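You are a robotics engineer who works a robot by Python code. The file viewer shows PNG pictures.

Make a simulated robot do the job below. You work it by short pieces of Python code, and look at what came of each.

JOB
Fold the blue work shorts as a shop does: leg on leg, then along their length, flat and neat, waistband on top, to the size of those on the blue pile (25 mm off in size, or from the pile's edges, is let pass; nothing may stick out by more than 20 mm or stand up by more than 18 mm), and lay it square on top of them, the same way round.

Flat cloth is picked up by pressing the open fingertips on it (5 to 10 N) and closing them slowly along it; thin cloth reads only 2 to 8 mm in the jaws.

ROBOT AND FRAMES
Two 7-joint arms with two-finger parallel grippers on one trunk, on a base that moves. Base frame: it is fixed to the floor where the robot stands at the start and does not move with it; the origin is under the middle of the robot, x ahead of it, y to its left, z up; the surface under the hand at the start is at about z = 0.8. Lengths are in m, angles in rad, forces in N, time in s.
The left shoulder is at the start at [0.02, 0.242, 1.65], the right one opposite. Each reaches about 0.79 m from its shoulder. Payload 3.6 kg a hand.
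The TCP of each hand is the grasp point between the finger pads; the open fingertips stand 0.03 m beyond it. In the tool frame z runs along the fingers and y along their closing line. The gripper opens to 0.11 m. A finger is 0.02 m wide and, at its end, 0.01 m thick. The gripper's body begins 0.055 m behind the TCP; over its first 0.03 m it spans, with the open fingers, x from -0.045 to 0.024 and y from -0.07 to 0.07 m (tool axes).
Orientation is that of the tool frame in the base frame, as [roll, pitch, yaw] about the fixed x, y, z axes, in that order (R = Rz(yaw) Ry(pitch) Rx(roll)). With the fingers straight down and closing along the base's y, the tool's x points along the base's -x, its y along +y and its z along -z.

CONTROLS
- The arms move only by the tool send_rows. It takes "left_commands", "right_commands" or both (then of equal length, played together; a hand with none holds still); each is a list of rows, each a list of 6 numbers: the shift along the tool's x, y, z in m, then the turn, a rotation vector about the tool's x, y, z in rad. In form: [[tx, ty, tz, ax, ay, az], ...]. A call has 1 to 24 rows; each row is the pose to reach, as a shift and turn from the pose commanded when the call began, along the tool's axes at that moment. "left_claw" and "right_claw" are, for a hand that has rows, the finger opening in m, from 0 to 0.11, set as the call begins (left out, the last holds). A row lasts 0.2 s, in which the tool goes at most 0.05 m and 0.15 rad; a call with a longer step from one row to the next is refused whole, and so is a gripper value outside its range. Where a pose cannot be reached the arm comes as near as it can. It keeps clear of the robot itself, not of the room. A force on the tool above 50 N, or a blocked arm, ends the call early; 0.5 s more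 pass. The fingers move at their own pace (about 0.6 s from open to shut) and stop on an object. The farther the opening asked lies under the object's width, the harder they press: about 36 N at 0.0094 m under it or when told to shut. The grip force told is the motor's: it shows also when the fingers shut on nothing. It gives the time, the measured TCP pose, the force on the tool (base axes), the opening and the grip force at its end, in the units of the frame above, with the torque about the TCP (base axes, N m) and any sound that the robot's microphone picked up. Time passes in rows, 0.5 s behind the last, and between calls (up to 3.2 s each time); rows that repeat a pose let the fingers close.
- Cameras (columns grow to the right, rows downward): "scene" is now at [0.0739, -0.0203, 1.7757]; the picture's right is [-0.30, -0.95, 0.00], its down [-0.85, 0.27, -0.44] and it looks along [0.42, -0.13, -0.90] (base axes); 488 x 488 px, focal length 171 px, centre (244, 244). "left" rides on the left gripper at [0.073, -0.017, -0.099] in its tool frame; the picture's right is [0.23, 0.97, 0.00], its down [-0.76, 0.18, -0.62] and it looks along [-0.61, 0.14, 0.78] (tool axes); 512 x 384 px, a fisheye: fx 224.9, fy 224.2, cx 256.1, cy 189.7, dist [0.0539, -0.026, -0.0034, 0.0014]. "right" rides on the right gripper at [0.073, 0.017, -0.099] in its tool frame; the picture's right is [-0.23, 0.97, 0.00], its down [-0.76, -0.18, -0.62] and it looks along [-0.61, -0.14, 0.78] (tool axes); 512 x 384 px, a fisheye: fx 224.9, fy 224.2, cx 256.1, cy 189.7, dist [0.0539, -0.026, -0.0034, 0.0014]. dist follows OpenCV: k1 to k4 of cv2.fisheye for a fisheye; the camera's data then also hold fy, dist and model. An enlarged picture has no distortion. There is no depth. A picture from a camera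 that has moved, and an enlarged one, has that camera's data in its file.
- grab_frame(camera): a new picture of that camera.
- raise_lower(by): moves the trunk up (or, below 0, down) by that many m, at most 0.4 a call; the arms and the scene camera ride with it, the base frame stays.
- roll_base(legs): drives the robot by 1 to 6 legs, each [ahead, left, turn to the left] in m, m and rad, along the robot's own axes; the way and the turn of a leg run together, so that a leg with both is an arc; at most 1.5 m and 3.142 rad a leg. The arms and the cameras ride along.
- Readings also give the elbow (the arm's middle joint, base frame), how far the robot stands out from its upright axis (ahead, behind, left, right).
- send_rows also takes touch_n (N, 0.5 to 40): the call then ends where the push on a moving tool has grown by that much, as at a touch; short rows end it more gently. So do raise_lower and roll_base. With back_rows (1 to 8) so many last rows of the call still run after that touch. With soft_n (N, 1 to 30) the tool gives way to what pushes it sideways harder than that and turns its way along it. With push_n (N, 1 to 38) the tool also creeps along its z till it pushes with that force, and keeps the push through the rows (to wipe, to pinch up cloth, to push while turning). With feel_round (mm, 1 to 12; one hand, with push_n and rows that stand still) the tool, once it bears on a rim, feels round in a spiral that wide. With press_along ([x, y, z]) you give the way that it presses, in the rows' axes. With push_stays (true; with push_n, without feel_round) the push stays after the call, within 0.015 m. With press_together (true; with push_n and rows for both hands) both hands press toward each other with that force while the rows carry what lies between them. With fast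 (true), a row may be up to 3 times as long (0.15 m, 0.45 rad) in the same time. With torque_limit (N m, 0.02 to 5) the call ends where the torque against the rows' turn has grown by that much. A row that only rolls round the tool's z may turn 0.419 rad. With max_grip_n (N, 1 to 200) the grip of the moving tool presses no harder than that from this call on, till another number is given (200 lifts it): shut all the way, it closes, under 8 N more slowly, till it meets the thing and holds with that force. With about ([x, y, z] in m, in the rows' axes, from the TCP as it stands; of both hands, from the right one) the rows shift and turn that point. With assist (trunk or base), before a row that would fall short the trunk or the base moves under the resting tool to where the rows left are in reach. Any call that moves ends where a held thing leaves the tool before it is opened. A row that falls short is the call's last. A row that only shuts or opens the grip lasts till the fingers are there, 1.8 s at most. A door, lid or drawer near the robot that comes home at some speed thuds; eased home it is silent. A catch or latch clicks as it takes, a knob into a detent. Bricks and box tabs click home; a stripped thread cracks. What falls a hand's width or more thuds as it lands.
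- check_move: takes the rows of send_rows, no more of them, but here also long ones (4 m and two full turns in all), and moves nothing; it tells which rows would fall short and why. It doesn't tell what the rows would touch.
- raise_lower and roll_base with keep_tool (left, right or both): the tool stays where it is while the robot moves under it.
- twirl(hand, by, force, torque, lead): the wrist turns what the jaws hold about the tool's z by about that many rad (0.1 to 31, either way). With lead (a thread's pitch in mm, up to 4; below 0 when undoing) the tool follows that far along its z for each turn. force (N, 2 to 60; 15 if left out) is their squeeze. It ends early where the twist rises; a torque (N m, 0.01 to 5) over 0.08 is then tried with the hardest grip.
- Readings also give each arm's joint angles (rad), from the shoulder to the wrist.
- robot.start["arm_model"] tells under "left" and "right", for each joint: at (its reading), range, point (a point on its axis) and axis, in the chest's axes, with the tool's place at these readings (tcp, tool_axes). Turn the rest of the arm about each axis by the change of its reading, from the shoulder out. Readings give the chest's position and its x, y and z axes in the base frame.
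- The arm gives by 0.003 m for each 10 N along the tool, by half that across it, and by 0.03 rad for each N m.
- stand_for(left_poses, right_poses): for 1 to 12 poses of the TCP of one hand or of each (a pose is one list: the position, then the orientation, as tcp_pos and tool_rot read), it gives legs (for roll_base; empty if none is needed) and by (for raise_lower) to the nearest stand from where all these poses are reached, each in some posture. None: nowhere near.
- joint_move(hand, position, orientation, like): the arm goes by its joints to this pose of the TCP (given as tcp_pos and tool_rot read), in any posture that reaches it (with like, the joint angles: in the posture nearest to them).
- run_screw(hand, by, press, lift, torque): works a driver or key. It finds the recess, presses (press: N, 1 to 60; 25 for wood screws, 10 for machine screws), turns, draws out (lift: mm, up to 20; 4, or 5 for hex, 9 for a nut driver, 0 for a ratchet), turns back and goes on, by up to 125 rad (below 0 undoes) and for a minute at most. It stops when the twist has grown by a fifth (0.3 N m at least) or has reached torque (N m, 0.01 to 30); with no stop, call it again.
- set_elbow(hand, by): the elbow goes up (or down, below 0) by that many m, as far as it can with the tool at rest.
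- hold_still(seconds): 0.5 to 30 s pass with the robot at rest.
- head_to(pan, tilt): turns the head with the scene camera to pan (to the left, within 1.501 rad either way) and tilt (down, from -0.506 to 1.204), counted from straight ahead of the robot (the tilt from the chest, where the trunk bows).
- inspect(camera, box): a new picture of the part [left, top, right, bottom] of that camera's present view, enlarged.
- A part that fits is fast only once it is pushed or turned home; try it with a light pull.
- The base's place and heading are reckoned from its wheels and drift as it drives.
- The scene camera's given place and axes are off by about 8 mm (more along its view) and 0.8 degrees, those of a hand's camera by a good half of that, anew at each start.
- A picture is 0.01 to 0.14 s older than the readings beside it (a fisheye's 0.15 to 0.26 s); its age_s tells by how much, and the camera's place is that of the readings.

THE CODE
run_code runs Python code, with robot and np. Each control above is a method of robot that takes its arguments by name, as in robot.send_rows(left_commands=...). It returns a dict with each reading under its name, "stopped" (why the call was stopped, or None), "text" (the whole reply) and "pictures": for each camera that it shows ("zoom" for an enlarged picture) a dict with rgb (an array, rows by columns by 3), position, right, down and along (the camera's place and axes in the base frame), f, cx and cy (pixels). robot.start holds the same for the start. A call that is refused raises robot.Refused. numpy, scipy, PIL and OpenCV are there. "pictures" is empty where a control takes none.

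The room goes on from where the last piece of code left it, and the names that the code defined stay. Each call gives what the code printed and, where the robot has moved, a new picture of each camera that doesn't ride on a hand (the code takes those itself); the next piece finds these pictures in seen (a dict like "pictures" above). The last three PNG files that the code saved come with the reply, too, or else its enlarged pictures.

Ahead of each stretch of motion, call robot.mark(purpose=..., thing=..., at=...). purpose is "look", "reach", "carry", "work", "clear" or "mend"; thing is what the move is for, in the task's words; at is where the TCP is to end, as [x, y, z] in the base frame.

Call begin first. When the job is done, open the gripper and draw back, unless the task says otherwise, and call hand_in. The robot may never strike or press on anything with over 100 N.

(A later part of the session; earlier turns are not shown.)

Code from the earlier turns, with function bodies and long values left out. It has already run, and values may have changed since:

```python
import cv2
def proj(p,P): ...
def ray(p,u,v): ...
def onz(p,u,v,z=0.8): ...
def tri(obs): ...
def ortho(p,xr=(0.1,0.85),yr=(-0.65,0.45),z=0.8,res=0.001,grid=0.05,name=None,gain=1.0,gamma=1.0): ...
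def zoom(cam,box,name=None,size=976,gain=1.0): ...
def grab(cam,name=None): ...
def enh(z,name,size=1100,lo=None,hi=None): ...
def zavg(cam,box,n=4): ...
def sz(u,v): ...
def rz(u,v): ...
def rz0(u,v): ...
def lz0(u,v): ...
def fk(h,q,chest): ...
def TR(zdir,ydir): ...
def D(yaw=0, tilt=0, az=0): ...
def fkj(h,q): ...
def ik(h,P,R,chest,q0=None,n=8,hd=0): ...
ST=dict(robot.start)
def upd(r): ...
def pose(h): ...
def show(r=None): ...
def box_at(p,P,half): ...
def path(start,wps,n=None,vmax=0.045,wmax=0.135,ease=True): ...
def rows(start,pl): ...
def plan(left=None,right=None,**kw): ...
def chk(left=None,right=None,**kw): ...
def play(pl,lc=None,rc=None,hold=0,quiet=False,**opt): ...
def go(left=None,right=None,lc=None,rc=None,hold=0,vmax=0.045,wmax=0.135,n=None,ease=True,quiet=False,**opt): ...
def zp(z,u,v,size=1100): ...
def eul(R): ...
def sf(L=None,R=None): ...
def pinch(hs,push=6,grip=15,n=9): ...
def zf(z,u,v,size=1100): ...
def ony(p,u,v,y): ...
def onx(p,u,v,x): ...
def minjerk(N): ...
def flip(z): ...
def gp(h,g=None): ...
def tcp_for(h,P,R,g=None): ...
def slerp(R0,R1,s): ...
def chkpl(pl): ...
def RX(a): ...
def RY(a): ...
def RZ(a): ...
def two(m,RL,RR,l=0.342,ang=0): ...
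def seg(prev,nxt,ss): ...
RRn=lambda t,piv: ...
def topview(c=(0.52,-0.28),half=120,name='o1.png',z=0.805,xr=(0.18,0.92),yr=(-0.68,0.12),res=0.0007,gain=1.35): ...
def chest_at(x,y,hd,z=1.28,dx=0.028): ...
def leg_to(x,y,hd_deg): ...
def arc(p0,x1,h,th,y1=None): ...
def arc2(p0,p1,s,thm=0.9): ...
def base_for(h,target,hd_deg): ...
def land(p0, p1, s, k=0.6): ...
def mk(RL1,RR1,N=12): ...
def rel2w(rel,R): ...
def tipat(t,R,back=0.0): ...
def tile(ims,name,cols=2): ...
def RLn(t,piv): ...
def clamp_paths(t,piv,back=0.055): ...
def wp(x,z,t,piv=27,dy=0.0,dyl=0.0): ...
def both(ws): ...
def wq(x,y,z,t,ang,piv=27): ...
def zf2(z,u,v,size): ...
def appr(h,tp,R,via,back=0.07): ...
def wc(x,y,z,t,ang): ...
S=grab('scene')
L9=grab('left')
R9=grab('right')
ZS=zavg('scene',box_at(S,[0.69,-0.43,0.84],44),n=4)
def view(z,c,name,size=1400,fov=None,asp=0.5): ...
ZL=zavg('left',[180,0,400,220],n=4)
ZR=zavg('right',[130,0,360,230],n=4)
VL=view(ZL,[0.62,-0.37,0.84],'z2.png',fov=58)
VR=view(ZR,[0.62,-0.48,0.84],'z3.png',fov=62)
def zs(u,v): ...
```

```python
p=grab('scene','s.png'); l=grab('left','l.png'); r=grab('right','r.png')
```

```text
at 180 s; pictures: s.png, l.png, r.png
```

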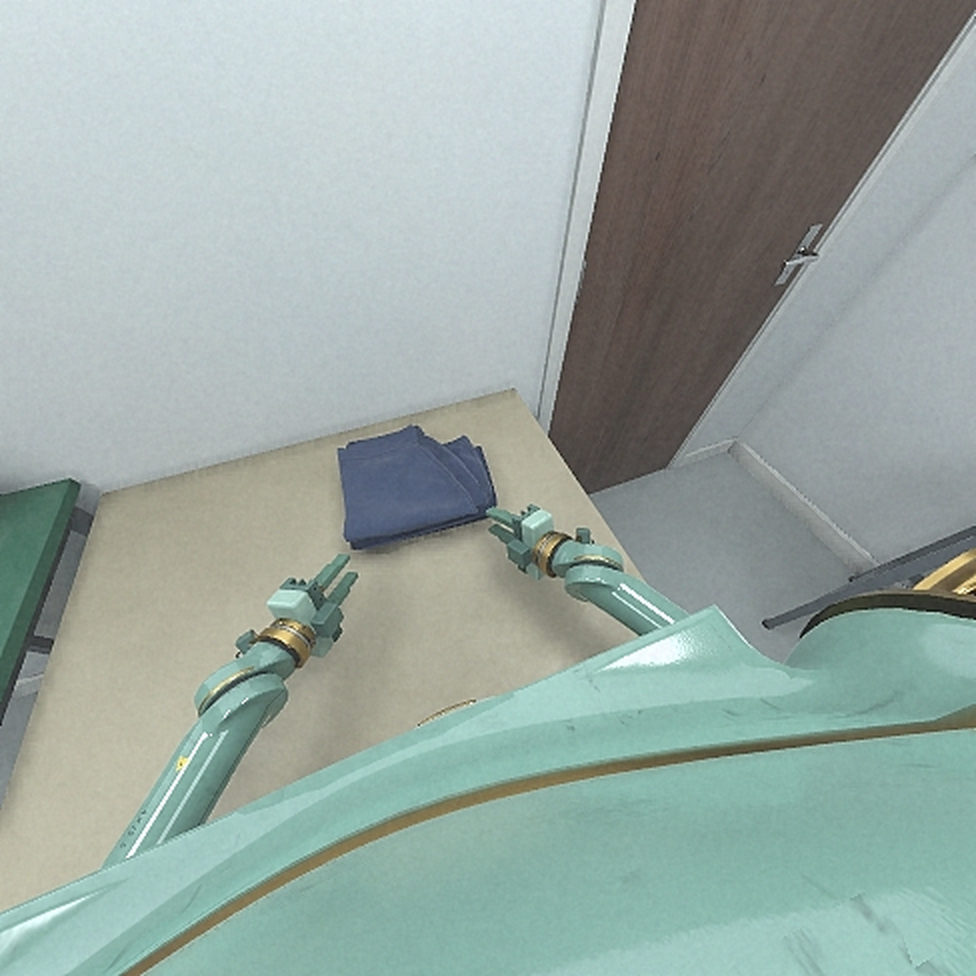

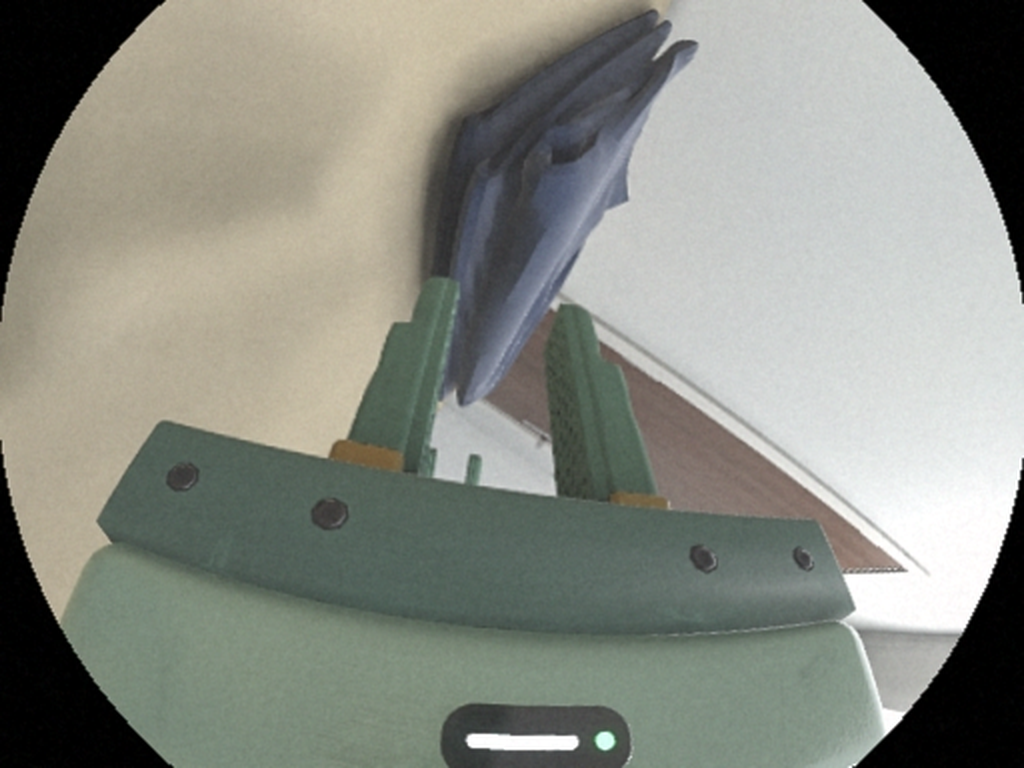

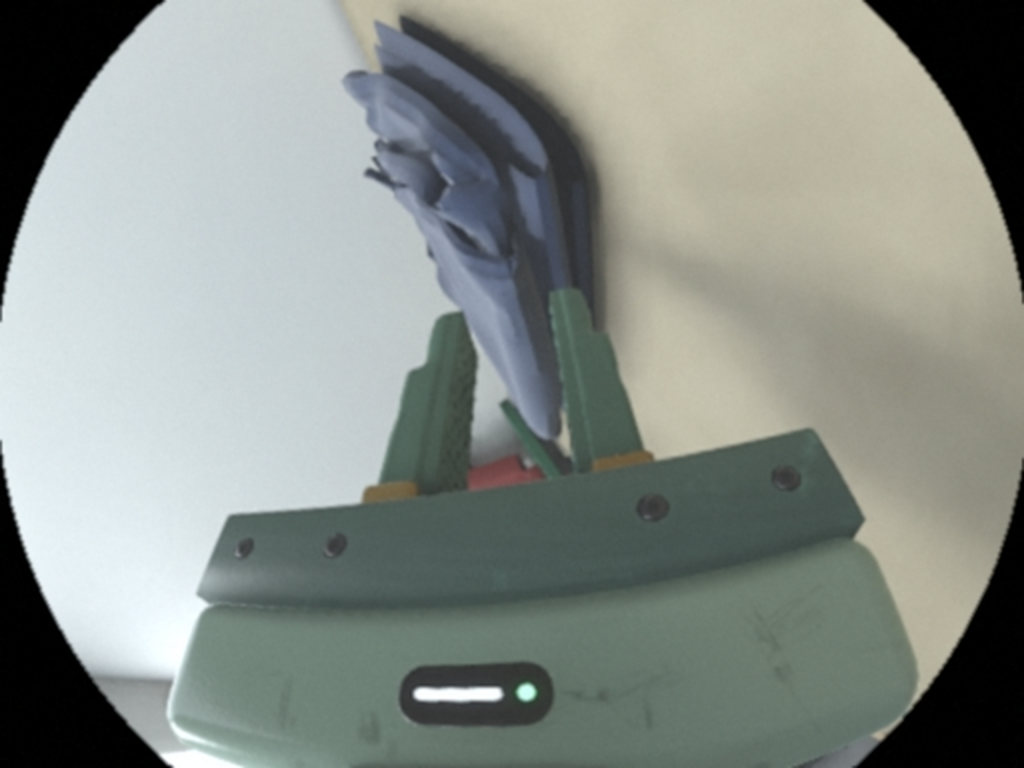

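```python
c=[0.68,-0.42,0.85]
zs=zavg('scene',box_at(p,c,48),6)
enh(zs,'zs.png',1100)
zl=zavg('left',[200,0,400,210],5); zr=zavg('right',[140,0,330,230],5)
vl=view(zl,[0.66,-0.38,0.845],'vl.png',1400,60,0.4)
vr=view(zr,[0.64,-0.47,0.845],'vr.png',1400,70,0.4)
print(zl['position'],zr['position'],zs['position'])
```

```text
[ 0.4386 -0.1555  0.8858] [ 0.4212 -0.6562  0.8909] [ 0.2139 -0.4158  1.4147]
at 180 s; pictures: zs.png, vl.png, vr.png
```

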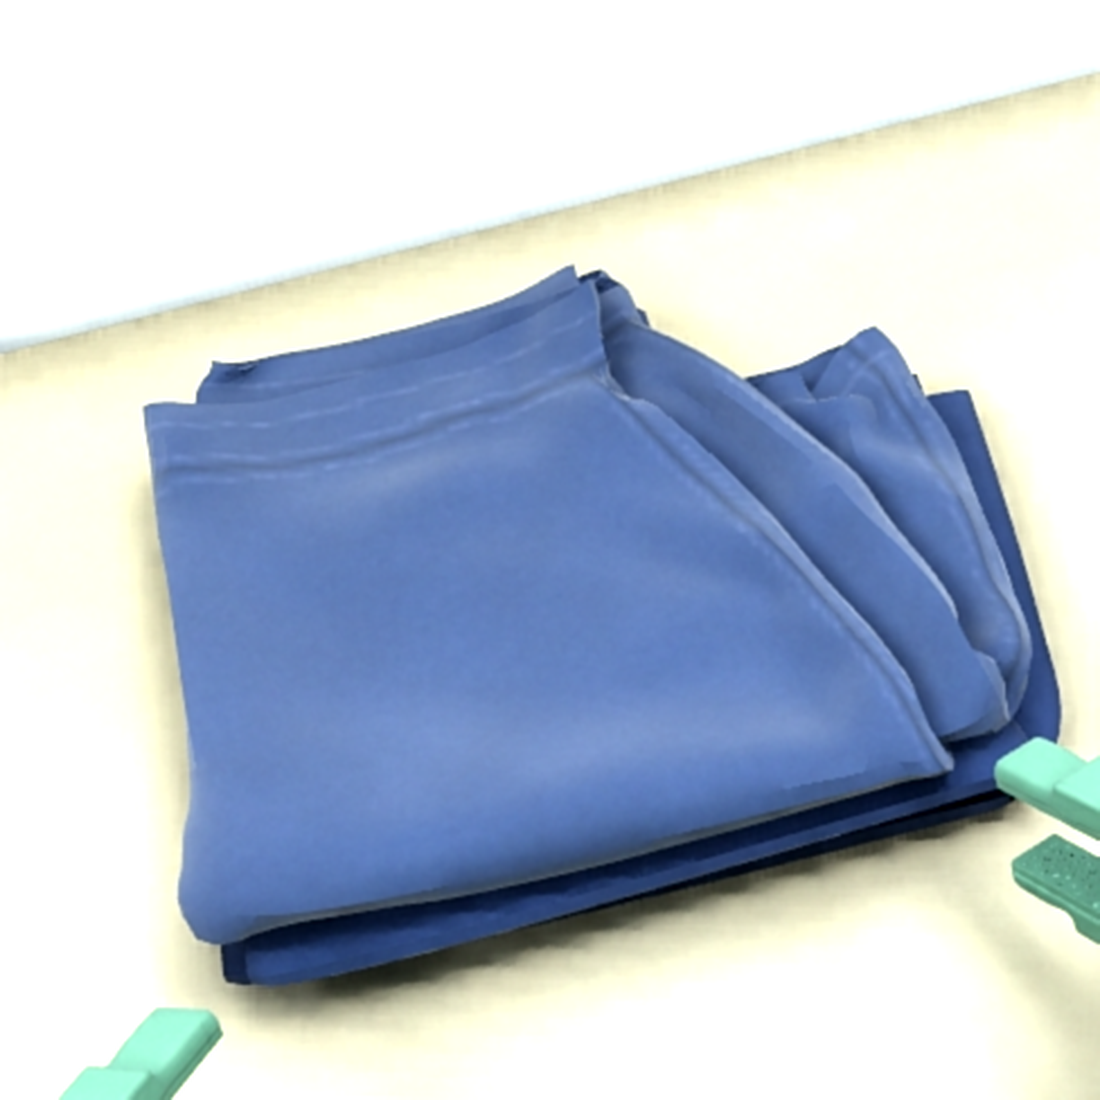

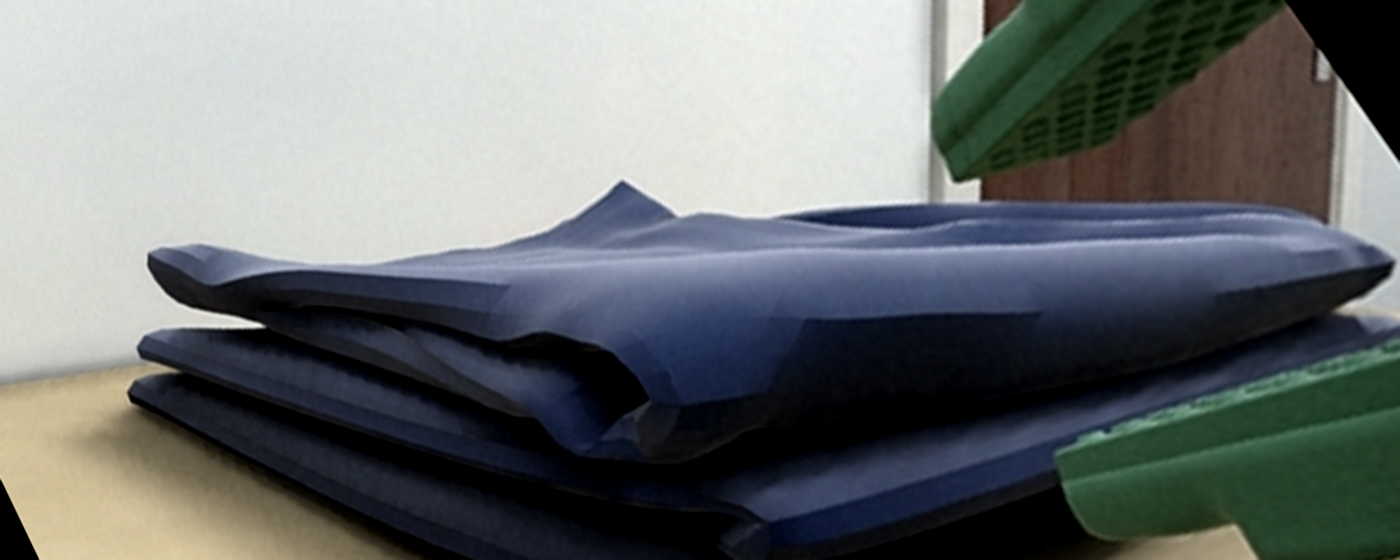

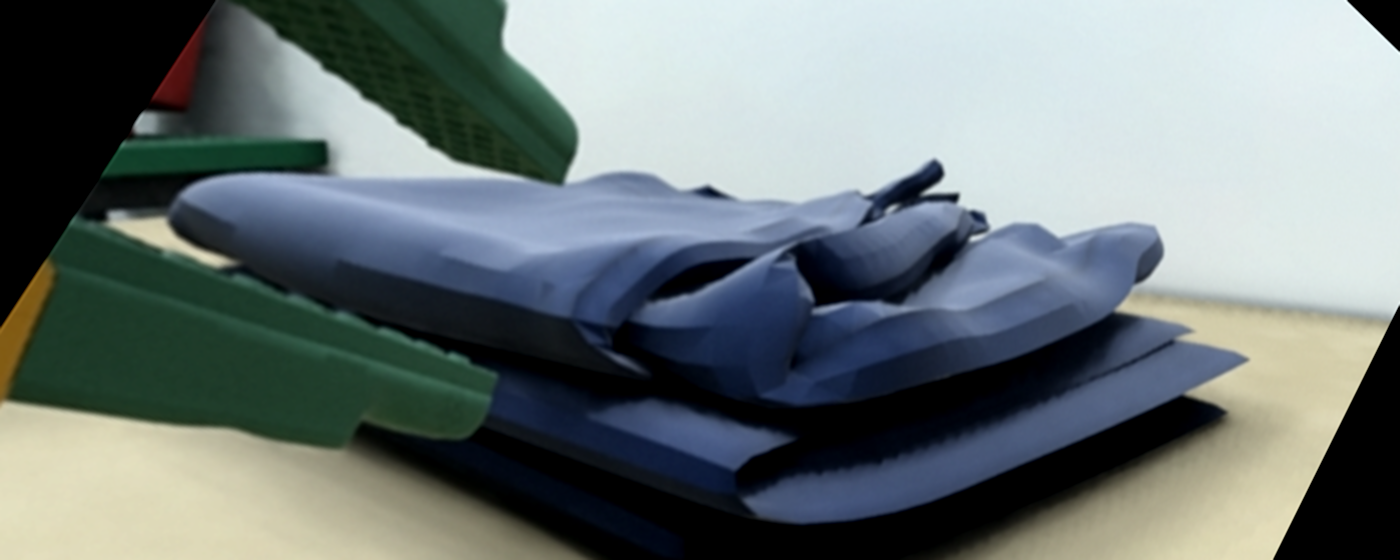

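```python
for nm,u,v,z in [('foldL',215,942,0.843),('f1',350,915,0.844),('f2',550,872,0.844),('f3',750,812,0.844),('foldR',950,770,0.846),('innerR',1005,715,0.845),('inner pk',990,658,0.866),('hip2a',940,580,0.862),('hip2b',850,465,0.862),('hip2c',750,385,0.86),('hip2d',660,335,0.86),('hip1a',900,680,0.862),('hip1b',800,565,0.86),('hip1c',700,470,0.86),('hip1d',620,392,0.86),('wcorner',574,267,0.87),('wcorner2',595,282,0.865),('wL',147,406,0.858),('wL2',215,363,0.855),('hem',872,330,0.859),('hem2',870,400,0.858)]:
    print(nm,onz(*zp(zs,u,v),z).round(3))
def sil(v,pts,size=1400):
    for u,w in pts:
        d=ray(v,u,w); print((u,w),'dir',d.round(3),[ (v['position']+d*(x-v['position'][0])/d[0]).round(3).tolist() for x in (0.58,0.62,0.70,0.80)])
sil(vl,[(700,253),(900,247),(1100,238),(1250,234),(1000,203),(1200,205),(623,181),(190,246),(700,214)])
sil(vr,[(250,173),(400,178),(630,173),(935,160),(790,253),(950,205),(1140,224)])
print(ST['left_joints'] if 'left_joints' in ST else [k for k in ST])
```

```text
foldL [ 0.573 -0.28   0.843]
f1 [ 0.567 -0.323  0.844]
f2 [ 0.559 -0.387  0.844]
f3 [ 0.557 -0.455  0.844]
foldR [ 0.547 -0.523  0.846]
innerR [ 0.562 -0.549  0.845]
inner pk [ 0.573 -0.548  0.866]
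hip2a [ 0.613 -0.544  0.862]
hip2b [ 0.675 -0.531  0.862]
hip2c [ 0.729 -0.509  0.86 ]
hip2d [ 0.767 -0.483  0.86 ]
hip1a [ 0.578 -0.517  0.862]
hip1b [ 0.639 -0.5    0.86 ]
hip1c [ 0.695 -0.479  0.86 ]
hip1d [ 0.743 -0.461  0.86 ]
wcorner [ 0.805 -0.46   0.87 ]
wcorner2 [ 0.799 -0.466  0.865]
wL [ 0.803 -0.291  0.858]
wL2 [ 0.82  -0.318  0.855]
hem [ 0.741 -0.562  0.859]
hem2 [ 0.707 -0.549  0.858]
(700, 253) dir [ 0.698 -0.708 -0.106] [[0.58, -0.299, 0.864], [0.62, -0.339, 0.858], [0.7, -0.421, 0.846], [0.8, -0.522, 0.831]]
(900, 247) dir [ 0.573 -0.813 -0.1  ] [[0.58, -0.356, 0.861], [0.62, -0.413, 0.854], [0.7, -0.526, 0.84], [0.8, -0.668, 0.823]]
(1100, 238) dir [ 0.441 -0.893 -0.089] [[0.58, -0.442, 0.857], [0.62, -0.523, 0.849], [0.7, -0.685, 0.833], [0.8, -0.887, 0.813]]
(1250, 234) dir [ 0.343 -0.936 -0.083] [[0.58, -0.541, 0.852], [0.62, -0.65, 0.842], [0.7, -0.869, 0.823], [0.8, -1.142, 0.799]]
(1000, 203) dir [ 0.51  -0.858 -0.063] [[0.58, -0.394, 0.868], [0.62, -0.461, 0.863], [0.7, -0.596, 0.853], [0.8, -0.764, 0.841]]
(1200, 205) dir [ 0.377 -0.924 -0.062] [[0.58, -0.502, 0.863], [0.62, -0.6, 0.856], [0.7, -0.797, 0.843], [0.8, -1.042, 0.827]]
(623, 181) dir [ 0.745 -0.665 -0.047] [[0.58, -0.282, 0.877], [0.62, -0.318, 0.874], [0.7, -0.389, 0.869], [0.8, -0.478, 0.863]]
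(190, 246) dir [ 0.92  -0.381 -0.093] [[0.58, -0.214, 0.872], [0.62, -0.231, 0.868], [0.7, -0.264, 0.859], [0.8, -0.305, 0.849]]
(700, 214) dir [ 0.7   -0.71  -0.074] [[0.58, -0.299, 0.871], [0.62, -0.339, 0.867], [0.7, -0.421, 0.858], [0.8, -0.522, 0.847]]
(250, 173) dir [ 0.429  0.902 -0.047] [[0.58, -0.323, 0.873], [0.62, -0.239, 0.869], [0.7, -0.071, 0.86], [0.8, 0.139, 0.849]]
(400, 178) dir [ 0.543  0.838 -0.054] [[0.58, -0.411, 0.875], [0.62, -0.35, 0.871], [0.7, -0.226, 0.863], [0.8, -0.072, 0.853]]
(630, 173) dir [ 0.714  0.699 -0.052] [[0.58, -0.501, 0.879], [0.62, -0.462, 0.877], [0.7, -0.383, 0.871], [0.8, -0.285, 0.863]]
(935, 160) dir [ 0.888  0.458 -0.038] [[0.58, -0.574, 0.884], [0.62, -0.554, 0.882], [0.7, -0.513, 0.879], [0.8, -0.461, 0.875]]
(790, 253) dir [ 0.81   0.572 -0.131] [[0.58, -0.544, 0.865], [0.62, -0.516, 0.859], [0.7, -0.459, 0.846], [0.8, -0.389, 0.83]]
(950, 205) dir [ 0.893  0.442 -0.081] [[0.58, -0.578, 0.877], [0.62, -0.558, 0.873], [0.7, -0.518, 0.866], [0.8, -0.469, 0.857]]
(1140, 224) dir [ 0.954  0.284 -0.094] [[0.58, -0.609, 0.875], [0.62, -0.597, 0.871], [0.7, -0.573, 0.864], [0.8, -0.544, 0.854]]
['stopped', 'text', 't', 'left_tcp_pos', 'left_tool_rot', 'left_wrist_force', 'left_moment', 'left_finger_gap', 'left_grip_force', 'left_joint angles', 'left_elbow', 'right_tcp_pos', 'right_tool_rot', 'right_wrist_force', 'right_moment', 'right_finger_gap', 'right_grip_force', 'right_joint angles', 'right_elbow', 'trunk travel left (down, up)', 'robot x, y, heading', 'stands out', 'chest position', 'chest axes', 'head pan, tilt', 'pictures', 'arm_model', 'left hand out of reach, approached as far as the arm can', "left joints allow a turn about the tool's z of", "right joints allow a turn about the tool's z of", 'stopped in row 8 (left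 hand)', 'left_mean force', 'right_mean force', 'stopped in row 7 (right hand)', 'left_still pressing with', 'right_still pressing with']
at 180 s; pictures: none, as the robot has not moved
```

```python
print(np.round(ST['left_joint angles'],2),np.round(ST['right_joint angles'],2))
for h in ['left','right']:
    print(h,[ (round(j['range'][0],2),round(j['range'][1],2)) for j in robot.start['arm_model'][h]['joints']] if 'joints' in robot.start['arm_model'][h] else robot.start['arm_model'][h].keys())
FL=np.array([0.579,-0.335,0.875]); FR=np.array([0.562,-0.485,0.875])
for nm,RL,RR in [('cam near',D(-6),D(-6)),('cam far',D(-179.0),D(174)),('cam outside',D(-90),D(90))]:
    print('==',nm)
    mL=(np.array([0.53,-0.30,0.93]),slerp(pose('left')[1],RL,0.5)); mR=(np.array([0.52,-0.52,0.93]),slerp(pose('right')[1],RR,0.5))
    try: chk(left=[mL,tipat(FL,RL,0.01)],right=[mR,tipat(FR,RR,0.01)])
    except Exception as e: print(e)
```

```text
[-0.18  0.48 -0.48  1.97  0.38 -0.39 -1.23] [-0.25  0.42 -0.36  2.01  0.25 -0.44 -1.14]
left dict_keys(['at', 'range', 'point', 'axis', 'slides', 'tcp', 'tool_axes'])
right dict_keys(['at', 'range', 'point', 'axis', 'slides', 'tcp', 'tool_axes'])
== cam near
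16 rows: every row is in reach
== cam far
13 rows: every row is in reach
== cam outside
10 rows: every row is in reach
at 180 s; pictures: scene
```

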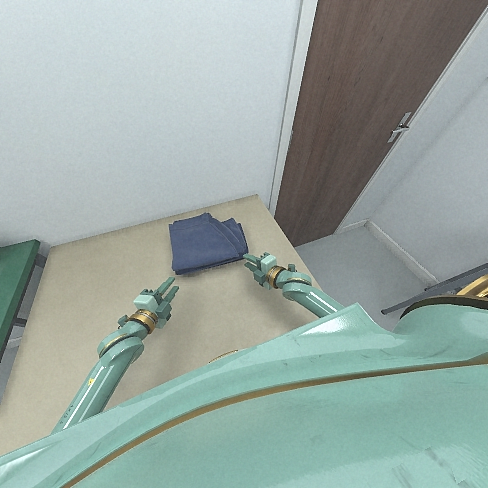

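```python
RP=D(174)
FL=np.array([0.580,-0.335,0.885]); FR=np.array([0.567,-0.485,0.885])
wl=[(np.array([0.52,-0.285,0.925]),slerp(pose('left')[1],RP,0.45)),tipat(FL,RP)]
wr=[(np.array([0.51,-0.535,0.925]),slerp(pose('right')[1],RP,0.45)),tipat(FR,RP)]
pl=plan(wl,wr)
for h in pl:
    for P,R in pl[h]:
        t=[P+R@np.array([0,s*0.04,0.03]) for s in (1,-1)]
        print(h,P.round(3),[q.round(3).tolist() for q in t])
chk(left=wl,right=wr)
# later poses
for nm,Lt,Rt in [('hip',((0.66,-0.33,0.85),15),((0.64,-0.52,0.85),15)),('hip2',((0.73,-0.30,0.85),30),((0.73,-0.53,0.85),30)),('waist',((0.805,-0.305,0.845),45),((0.80,-0.46,0.845),45))]:
    print(nm); chk(left=[tipat(Lt[0],D(180,Lt[1],0))],right=[tipat(Rt[0],D(180,Rt[1],0))])
```

```text
left [ 0.489 -0.27   0.886] [[0.528, -0.29, 0.909], [0.492, -0.283, 0.838]]
left [ 0.494 -0.272  0.899] [[0.533, -0.298, 0.918], [0.495, -0.28, 0.849]]
left [ 0.5   -0.275  0.91 ] [[0.537, -0.306, 0.925], [0.499, -0.277, 0.86]]
left [ 0.507 -0.278  0.918] [[0.54, -0.314, 0.929], [0.504, -0.276, 0.868]]
left [ 0.514 -0.282  0.923] [[0.544, -0.321, 0.929], [0.51, -0.274, 0.874]]
left [ 0.521 -0.286  0.925] [[0.547, -0.328, 0.926], [0.517, -0.273, 0.877]]
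left [ 0.529 -0.291  0.925] [[0.551, -0.335, 0.921], [0.524, -0.273, 0.878]]
left [ 0.537 -0.297  0.925] [[0.555, -0.342, 0.915], [0.533, -0.274, 0.88]]
left [ 0.546 -0.304  0.924] [[0.559, -0.35, 0.91], [0.543, -0.276, 0.882]]
left [ 0.555 -0.312  0.923] [[0.563, -0.357, 0.903], [0.554, -0.28, 0.884]]
left [ 0.565 -0.321  0.92 ] [[0.568, -0.364, 0.897], [0.565, -0.285, 0.885]]
left [ 0.575 -0.33   0.917] [[0.573, -0.371, 0.889], [0.578, -0.292, 0.885]]
left [ 0.58  -0.335  0.915] [[0.576, -0.375, 0.885], [0.584, -0.295, 0.885]]
right [ 0.488 -0.55   0.888] [[0.494, -0.54, 0.839], [0.531, -0.536, 0.91]]
right [ 0.491 -0.548  0.9  ] [[0.494, -0.542, 0.85], [0.533, -0.528, 0.918]]
right [ 0.495 -0.545  0.91 ] [[0.495, -0.544, 0.86], [0.536, -0.52, 0.924]]
right [ 0.5   -0.542  0.918] [[0.497, -0.545, 0.868], [0.539, -0.512, 0.928]]
right [ 0.505 -0.538  0.924] [[0.5, -0.546, 0.874], [0.542, -0.505, 0.929]]
right [ 0.511 -0.534  0.925] [[0.504, -0.547, 0.877], [0.544, -0.497, 0.925]]
right [ 0.517 -0.529  0.925] [[0.509, -0.547, 0.879], [0.547, -0.49, 0.92]]
right [ 0.525 -0.523  0.925] [[0.516, -0.545, 0.881], [0.55, -0.482, 0.915]]
right [ 0.533 -0.516  0.924] [[0.524, -0.543, 0.882], [0.554, -0.474, 0.909]]
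right [ 0.542 -0.508  0.923] [[0.534, -0.539, 0.884], [0.558, -0.465, 0.903]]
right [ 0.551 -0.499  0.92 ] [[0.545, -0.534, 0.885], [0.563, -0.457, 0.896]]
right [ 0.562 -0.49   0.917] [[0.556, -0.528, 0.885], [0.568, -0.449, 0.889]]
right [ 0.567 -0.485  0.915] [[0.563, -0.525, 0.885], [0.571, -0.445, 0.885]]
13 rows: every row is in reach
hip
13 rows: every row is in reach
hip2
13 rows: every row is in reach
waist
12 rows: every row is in reach
at 180 s; pictures: scene
```

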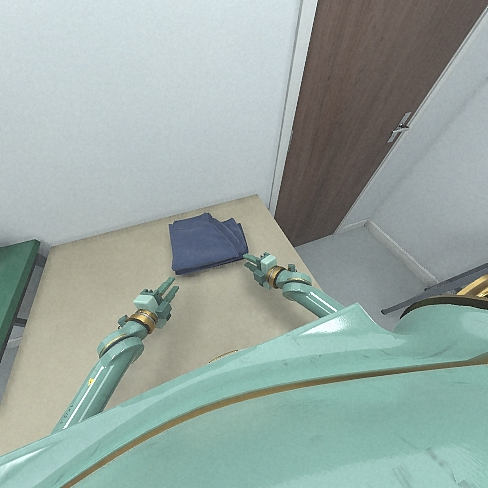

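```python
robot.mark(purpose='reach',thing='cross fold of the blue work shorts, to press it flat',at=[0.567,-0.485,0.915])
r=go(left=wl,right=wr,lc=0.06,rc=0.06)
p=grab('scene'); l=grab('left','l.png'); rr=grab('right','r.png')
zs2=zavg('scene',box_at(p,[0.66,-0.42,0.85],52),3); enh(zs2,'zs.png',1000)
```

```text
>> ["left joints allow a turn about the tool's z of: [1.396, -4.538]", "right joints allow a turn about the tool's z of: [4.363, -1.571]"]
stopped: None
left [ 0.5796 -0.3344  0.9152] z [ 0.  0. -1.] y [-0.1  -0.99 -0.  ] F [0.3, 0.0, 0.1] gap 0.0602 grip 0.1 q [ 1.04  0.24 -1.21  1.36  1.6  -1.98 -1.58] el [ 0.41 -0.1   1.11]
right [ 0.5672 -0.4851  0.9146] z [-0.  0. -1.] y [-0.1 -1.  -0. ] F [-0.1, -0.5, 0.3] gap 0.0595 grip 0.0 q [ 0.95  0.31 -1.09  1.47  1.59 -2.08 -1.4 ] el [ 0.38 -0.7   1.09]
t 183.4 base [0.0942, -0.3909, -0.019] chest [0.1224, -0.387, 1.2782] [0.9968, -0.0159, -0.0784]
at 183 s; pictures: scene, l.png, r.png, zs.png
```

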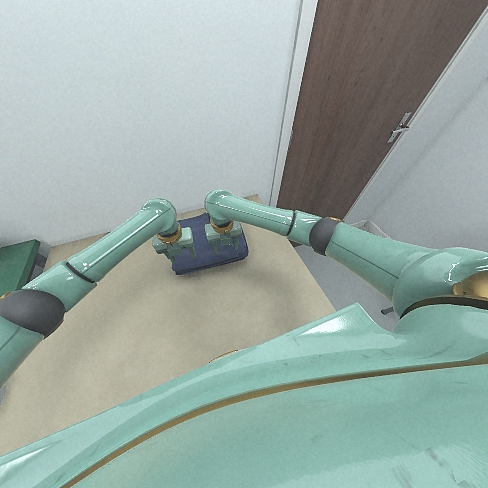

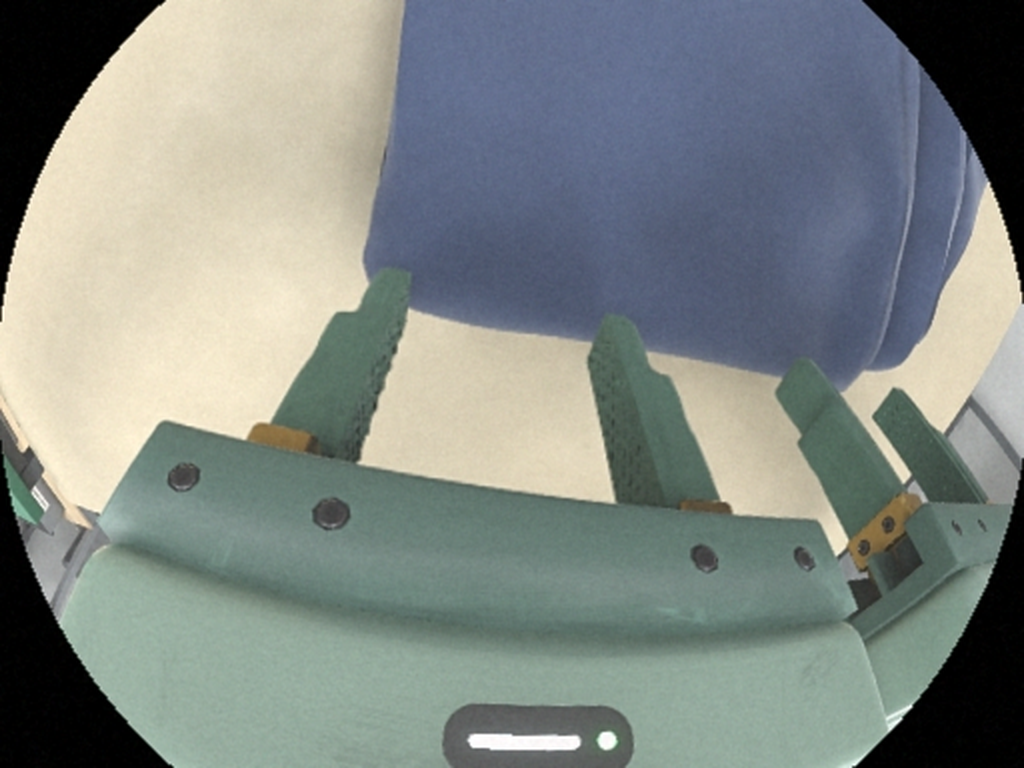

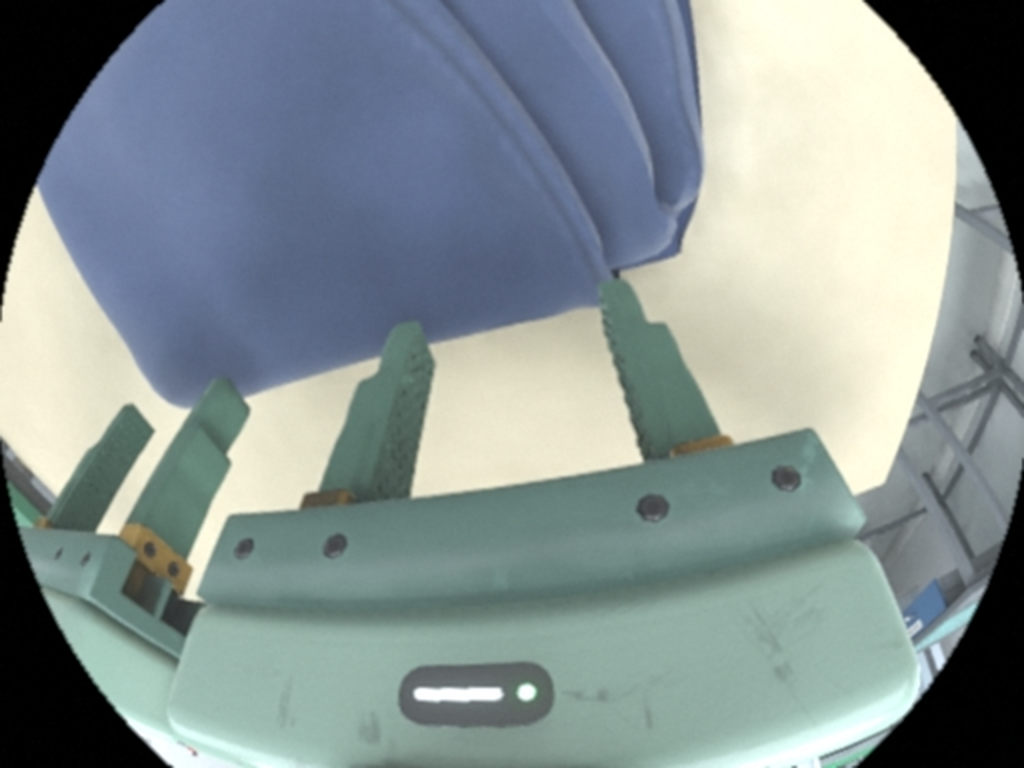

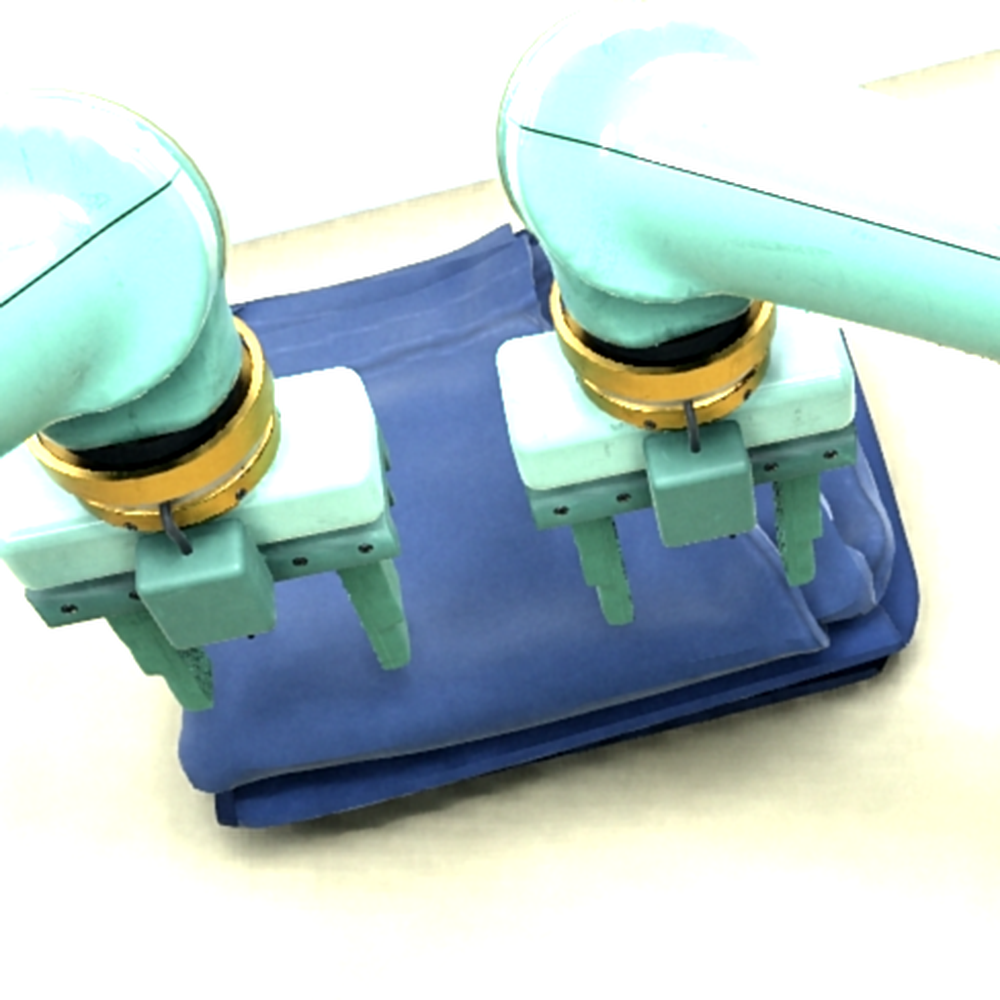

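```python
for nm,pic,pts in [('L',l,[(366,262),(415,310),(500,329),(585,340),(700,362),(770,377),(845,390),(905,368)]),('R',rr,[(180,406),(255,393),(370,358),(450,338),(530,319),(600,306),(650,268),(680,252)])]:
    for u,v in pts: print(nm,(u,v),onz(pic,u/2,v/2,0.853).round(3))
I1=ortho(l,(0.52,0.78),(-0.62,-0.22),0.853,0.0005,0.05,gain=1.3); I2=ortho(rr,(0.52,0.78),(-0.62,-0.22),0.853,0.0005,0.05,gain=1.2)
tile([I1,I2],'o.png',1)
```

```text
L (366, 262) [ 0.579 -0.276  0.853]
L (415, 310) [ 0.559 -0.297  0.853]
L (500, 329) [ 0.554 -0.333  0.853]
L (585, 340) [ 0.553 -0.37   0.853]
L (700, 362) [ 0.548 -0.427  0.853]
L (770, 377) [ 0.545 -0.47   0.853]
L (845, 390) [ 0.543 -0.527  0.853]
L (905, 368) [ 0.564 -0.568  0.853]
R (180, 406) [ 0.561 -0.28   0.853]
R (255, 393) [ 0.552 -0.339  0.853]
R (370, 358) [ 0.55  -0.412  0.853]
R (450, 338) [ 0.548 -0.451  0.853]
R (530, 319) [ 0.546 -0.486  0.853]
R (600, 306) [ 0.542 -0.515  0.853]
R (650, 268) [ 0.553 -0.538  0.853]
R (680, 252) [ 0.557 -0.551  0.853]
at 183 s; pictures: o.png
```

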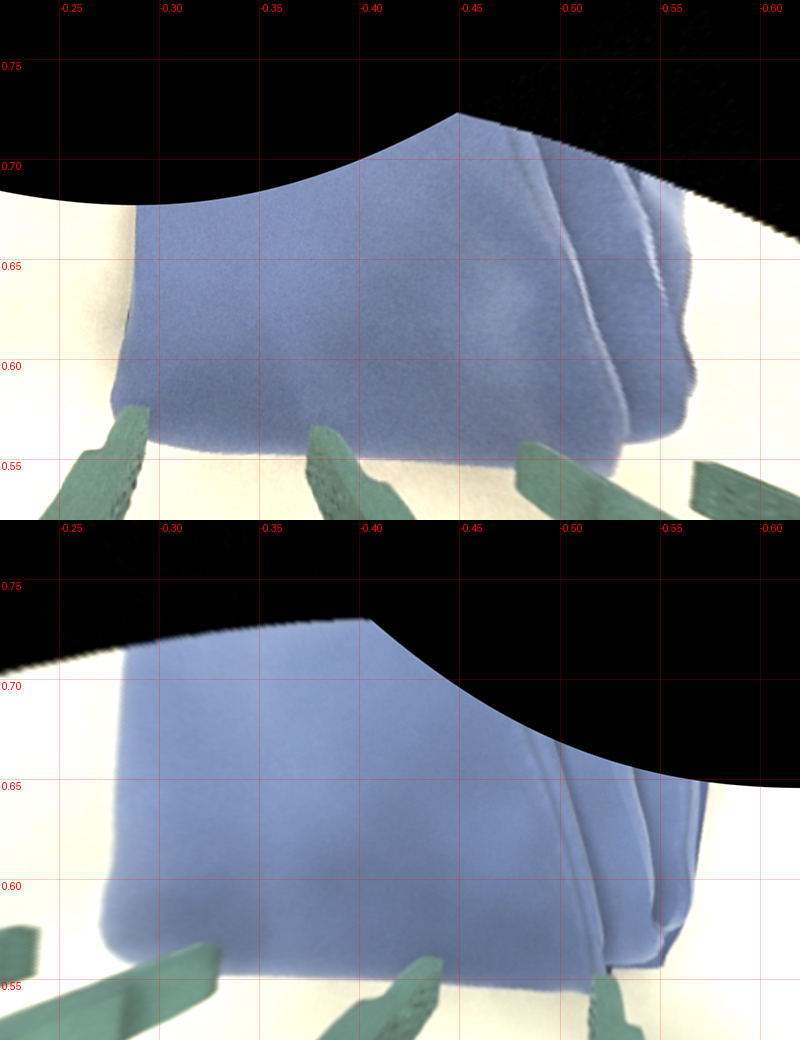

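```python
robot.mark(purpose='work',thing='press the cross fold of the blue work shorts flat',at=[0.566,-0.485,0.875])
r=go(left=[tipat([0.577,-0.335,0.858],RP)],right=[tipat([0.566,-0.485,0.858],RP)],vmax=0.012,quiet=True)
print(r['left_wrist_force'],r['right_wrist_force'])
r=play({'left':[pose('left')]*6,'right':[pose('right')]*6},push_n=10)
print(gp('left'),gp('right'))
p=grab('scene'); l=grab('left','l.png'); rr=grab('right','r.png')
zs2=zavg('scene',box_at(p,[0.66,-0.42,0.85],52),3); enh(zs2,'zs.png',1000)
```

```text
>> ["left joints allow a turn about the tool's z of: [1.222, -4.712]", "right joints allow a turn about the tool's z of: [4.712, -1.396]"]
[0.3, -0.5, 0.2] [0.1, -0.4, 0.8]
  >> ["left joints allow a turn about the tool's z of: [1.222, -4.712]", "right joints allow a turn about the tool's z of: [4.887, -1.396]"]
stopped: None
left [ 0.5771 -0.3361  0.8743] z [ 0. -0. -1.] y [-0.1  -0.99  0.  ] F [-0.6, 0.6, 6.6] gap 0.0598 grip 0.0 q [ 0.98  0.21 -1.22  1.27  1.48 -1.86 -1.68] el [ 0.4  -0.11  1.09]
right [ 0.5655 -0.4843  0.8781] z [ 0.01  0.01 -1.  ] y [-0.11 -0.99 -0.01] F [-0.9, -0.2, 8.1] gap 0.0595 grip 0.1 q [ 0.89  0.29 -1.09  1.4   1.47 -1.96 -1.5 ] el [ 0.37 -0.7   1.08]
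t 186.1 base [0.0942, -0.3909, -0.019] chest [0.1207, -0.3869, 1.2785] [0.9969, -0.0159, -0.0771]
[ 0.57724731 -0.3361334   0.84430038] [ 0.56568337 -0.48400025  0.84810206]
at 186 s; pictures: scene, l.png, r.png, zs.png
```

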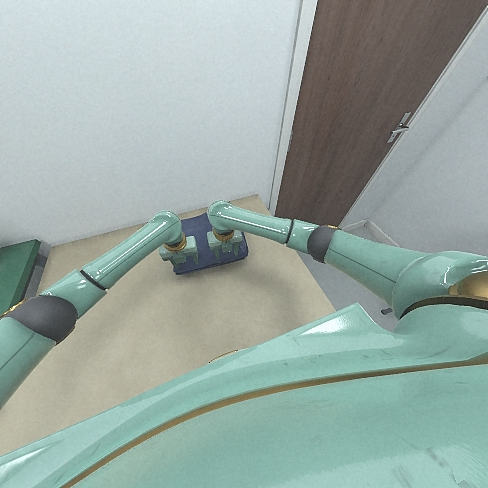

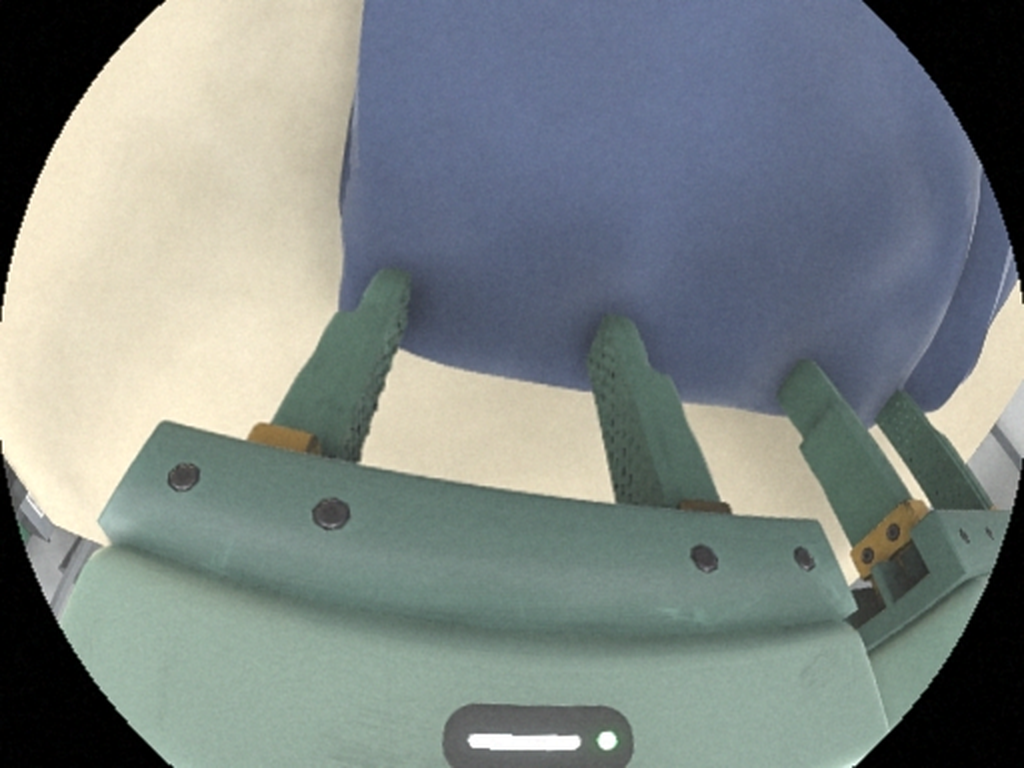

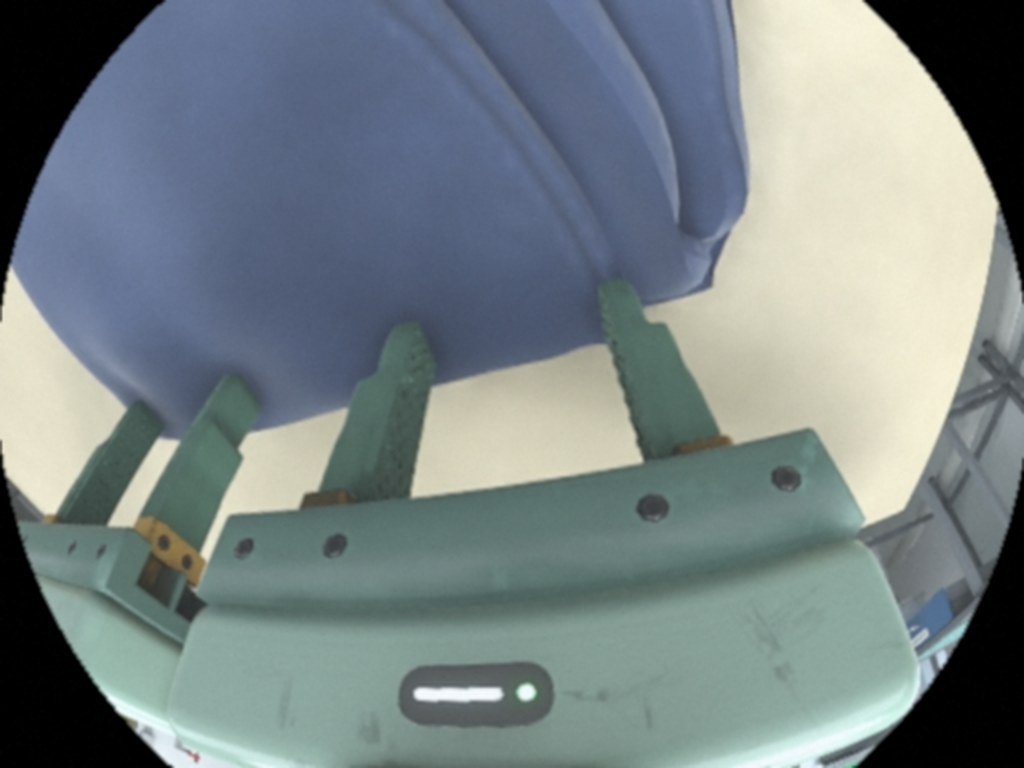

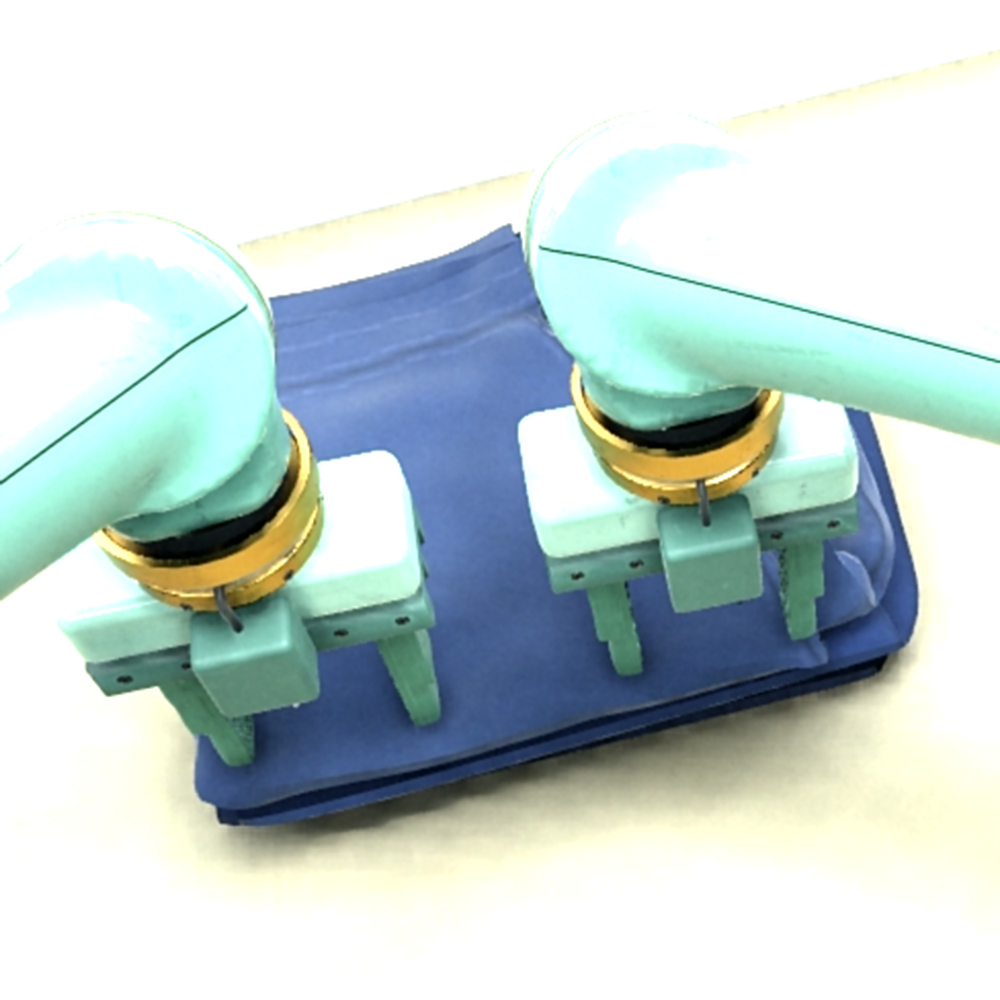

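```python
def hop(Lt,Rt,RL=None,RR=None,up=0.878,low=0.858,lc=None,rc=None):
    a={}
    for h,T,Rn in (('left',Lt,RL),('right',Rt,RR)):
        if T is None: continue
        g=gp(h); R0=pose(h)[1]; R1=R0 if Rn is None else Rn
        T=np.array(T,float)
        a[h]=[tipat([g[0],g[1],up-0.008],R0),tipat([(g[0]+T[0])/2,(g[1]+T[1])/2,up],slerp(R0,R1,0.5)),tipat([T[0],T[1],up-0.005],R1),tipat([T[0],T[1],low],R1)]
    return go(**a,vmax=0.016,quiet=True,lc=lc,rc=rc)
robot.mark(purpose='work',thing='press the cross fold of the blue work shorts flat',at=[0.565,-0.518,0.877])
r=hop([0.573,-0.368],[0.566,-0.518],RP,RP)
print(r['left_wrist_force'],r['right_wrist_force'])
r=play({'left':[pose('left')]*6,'right':[pose('right')]*6},push_n=10)
print(gp('left'),gp('right'))
p=grab('scene'); l=grab('left','l.png'); rr=grab('right','r.png')
zs2=zavg('scene',box_at(p,[0.66,-0.42,0.85],52),3); enh(zs2,'zs.png',1000)
```

```text
>> ["left joints allow a turn about the tool's z of: [1.222, -4.887]", "right joints allow a turn about the tool's z of: [4.538, -1.396]"]
[0.3, 0.1, 0.3] [0.1, -0.2, 0.4]
  >> ["left joints allow a turn about the tool's z of: [1.222, -4.712]", "right joints allow a turn about the tool's z of: [4.887, -1.396]"]
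stopped: None
left [ 0.5725 -0.3681  0.8758] z [ 0.    0.01 -1.  ] y [-0.1  -0.99 -0.01] F [-1.0, 0.2, 9.7] gap 0.0602 grip 0.6 q [ 1.    0.12 -1.24  1.21  1.48 -1.86 -1.65] el [ 0.4  -0.14  1.1 ]
right [ 0.5659 -0.5179  0.8742] z [ 0.01  0.   -1.  ] y [-0.11 -0.99 -0.  ] F [0.3, 0.3, 7.0] gap 0.0598 grip 0.7 q [ 0.87  0.37 -1.08  1.44  1.47 -1.94 -1.55] el [ 0.36 -0.72  1.08]
t 189.4 base [0.0942, -0.3909, -0.019] chest [0.1205, -0.3869, 1.2785] [0.9969, -0.0159, -0.0769]
[ 0.57263692 -0.36794572  0.84580071] [ 0.56605434 -0.51786898  0.84420041]
at 189 s; pictures: scene, l.png, r.png, zs.png
```

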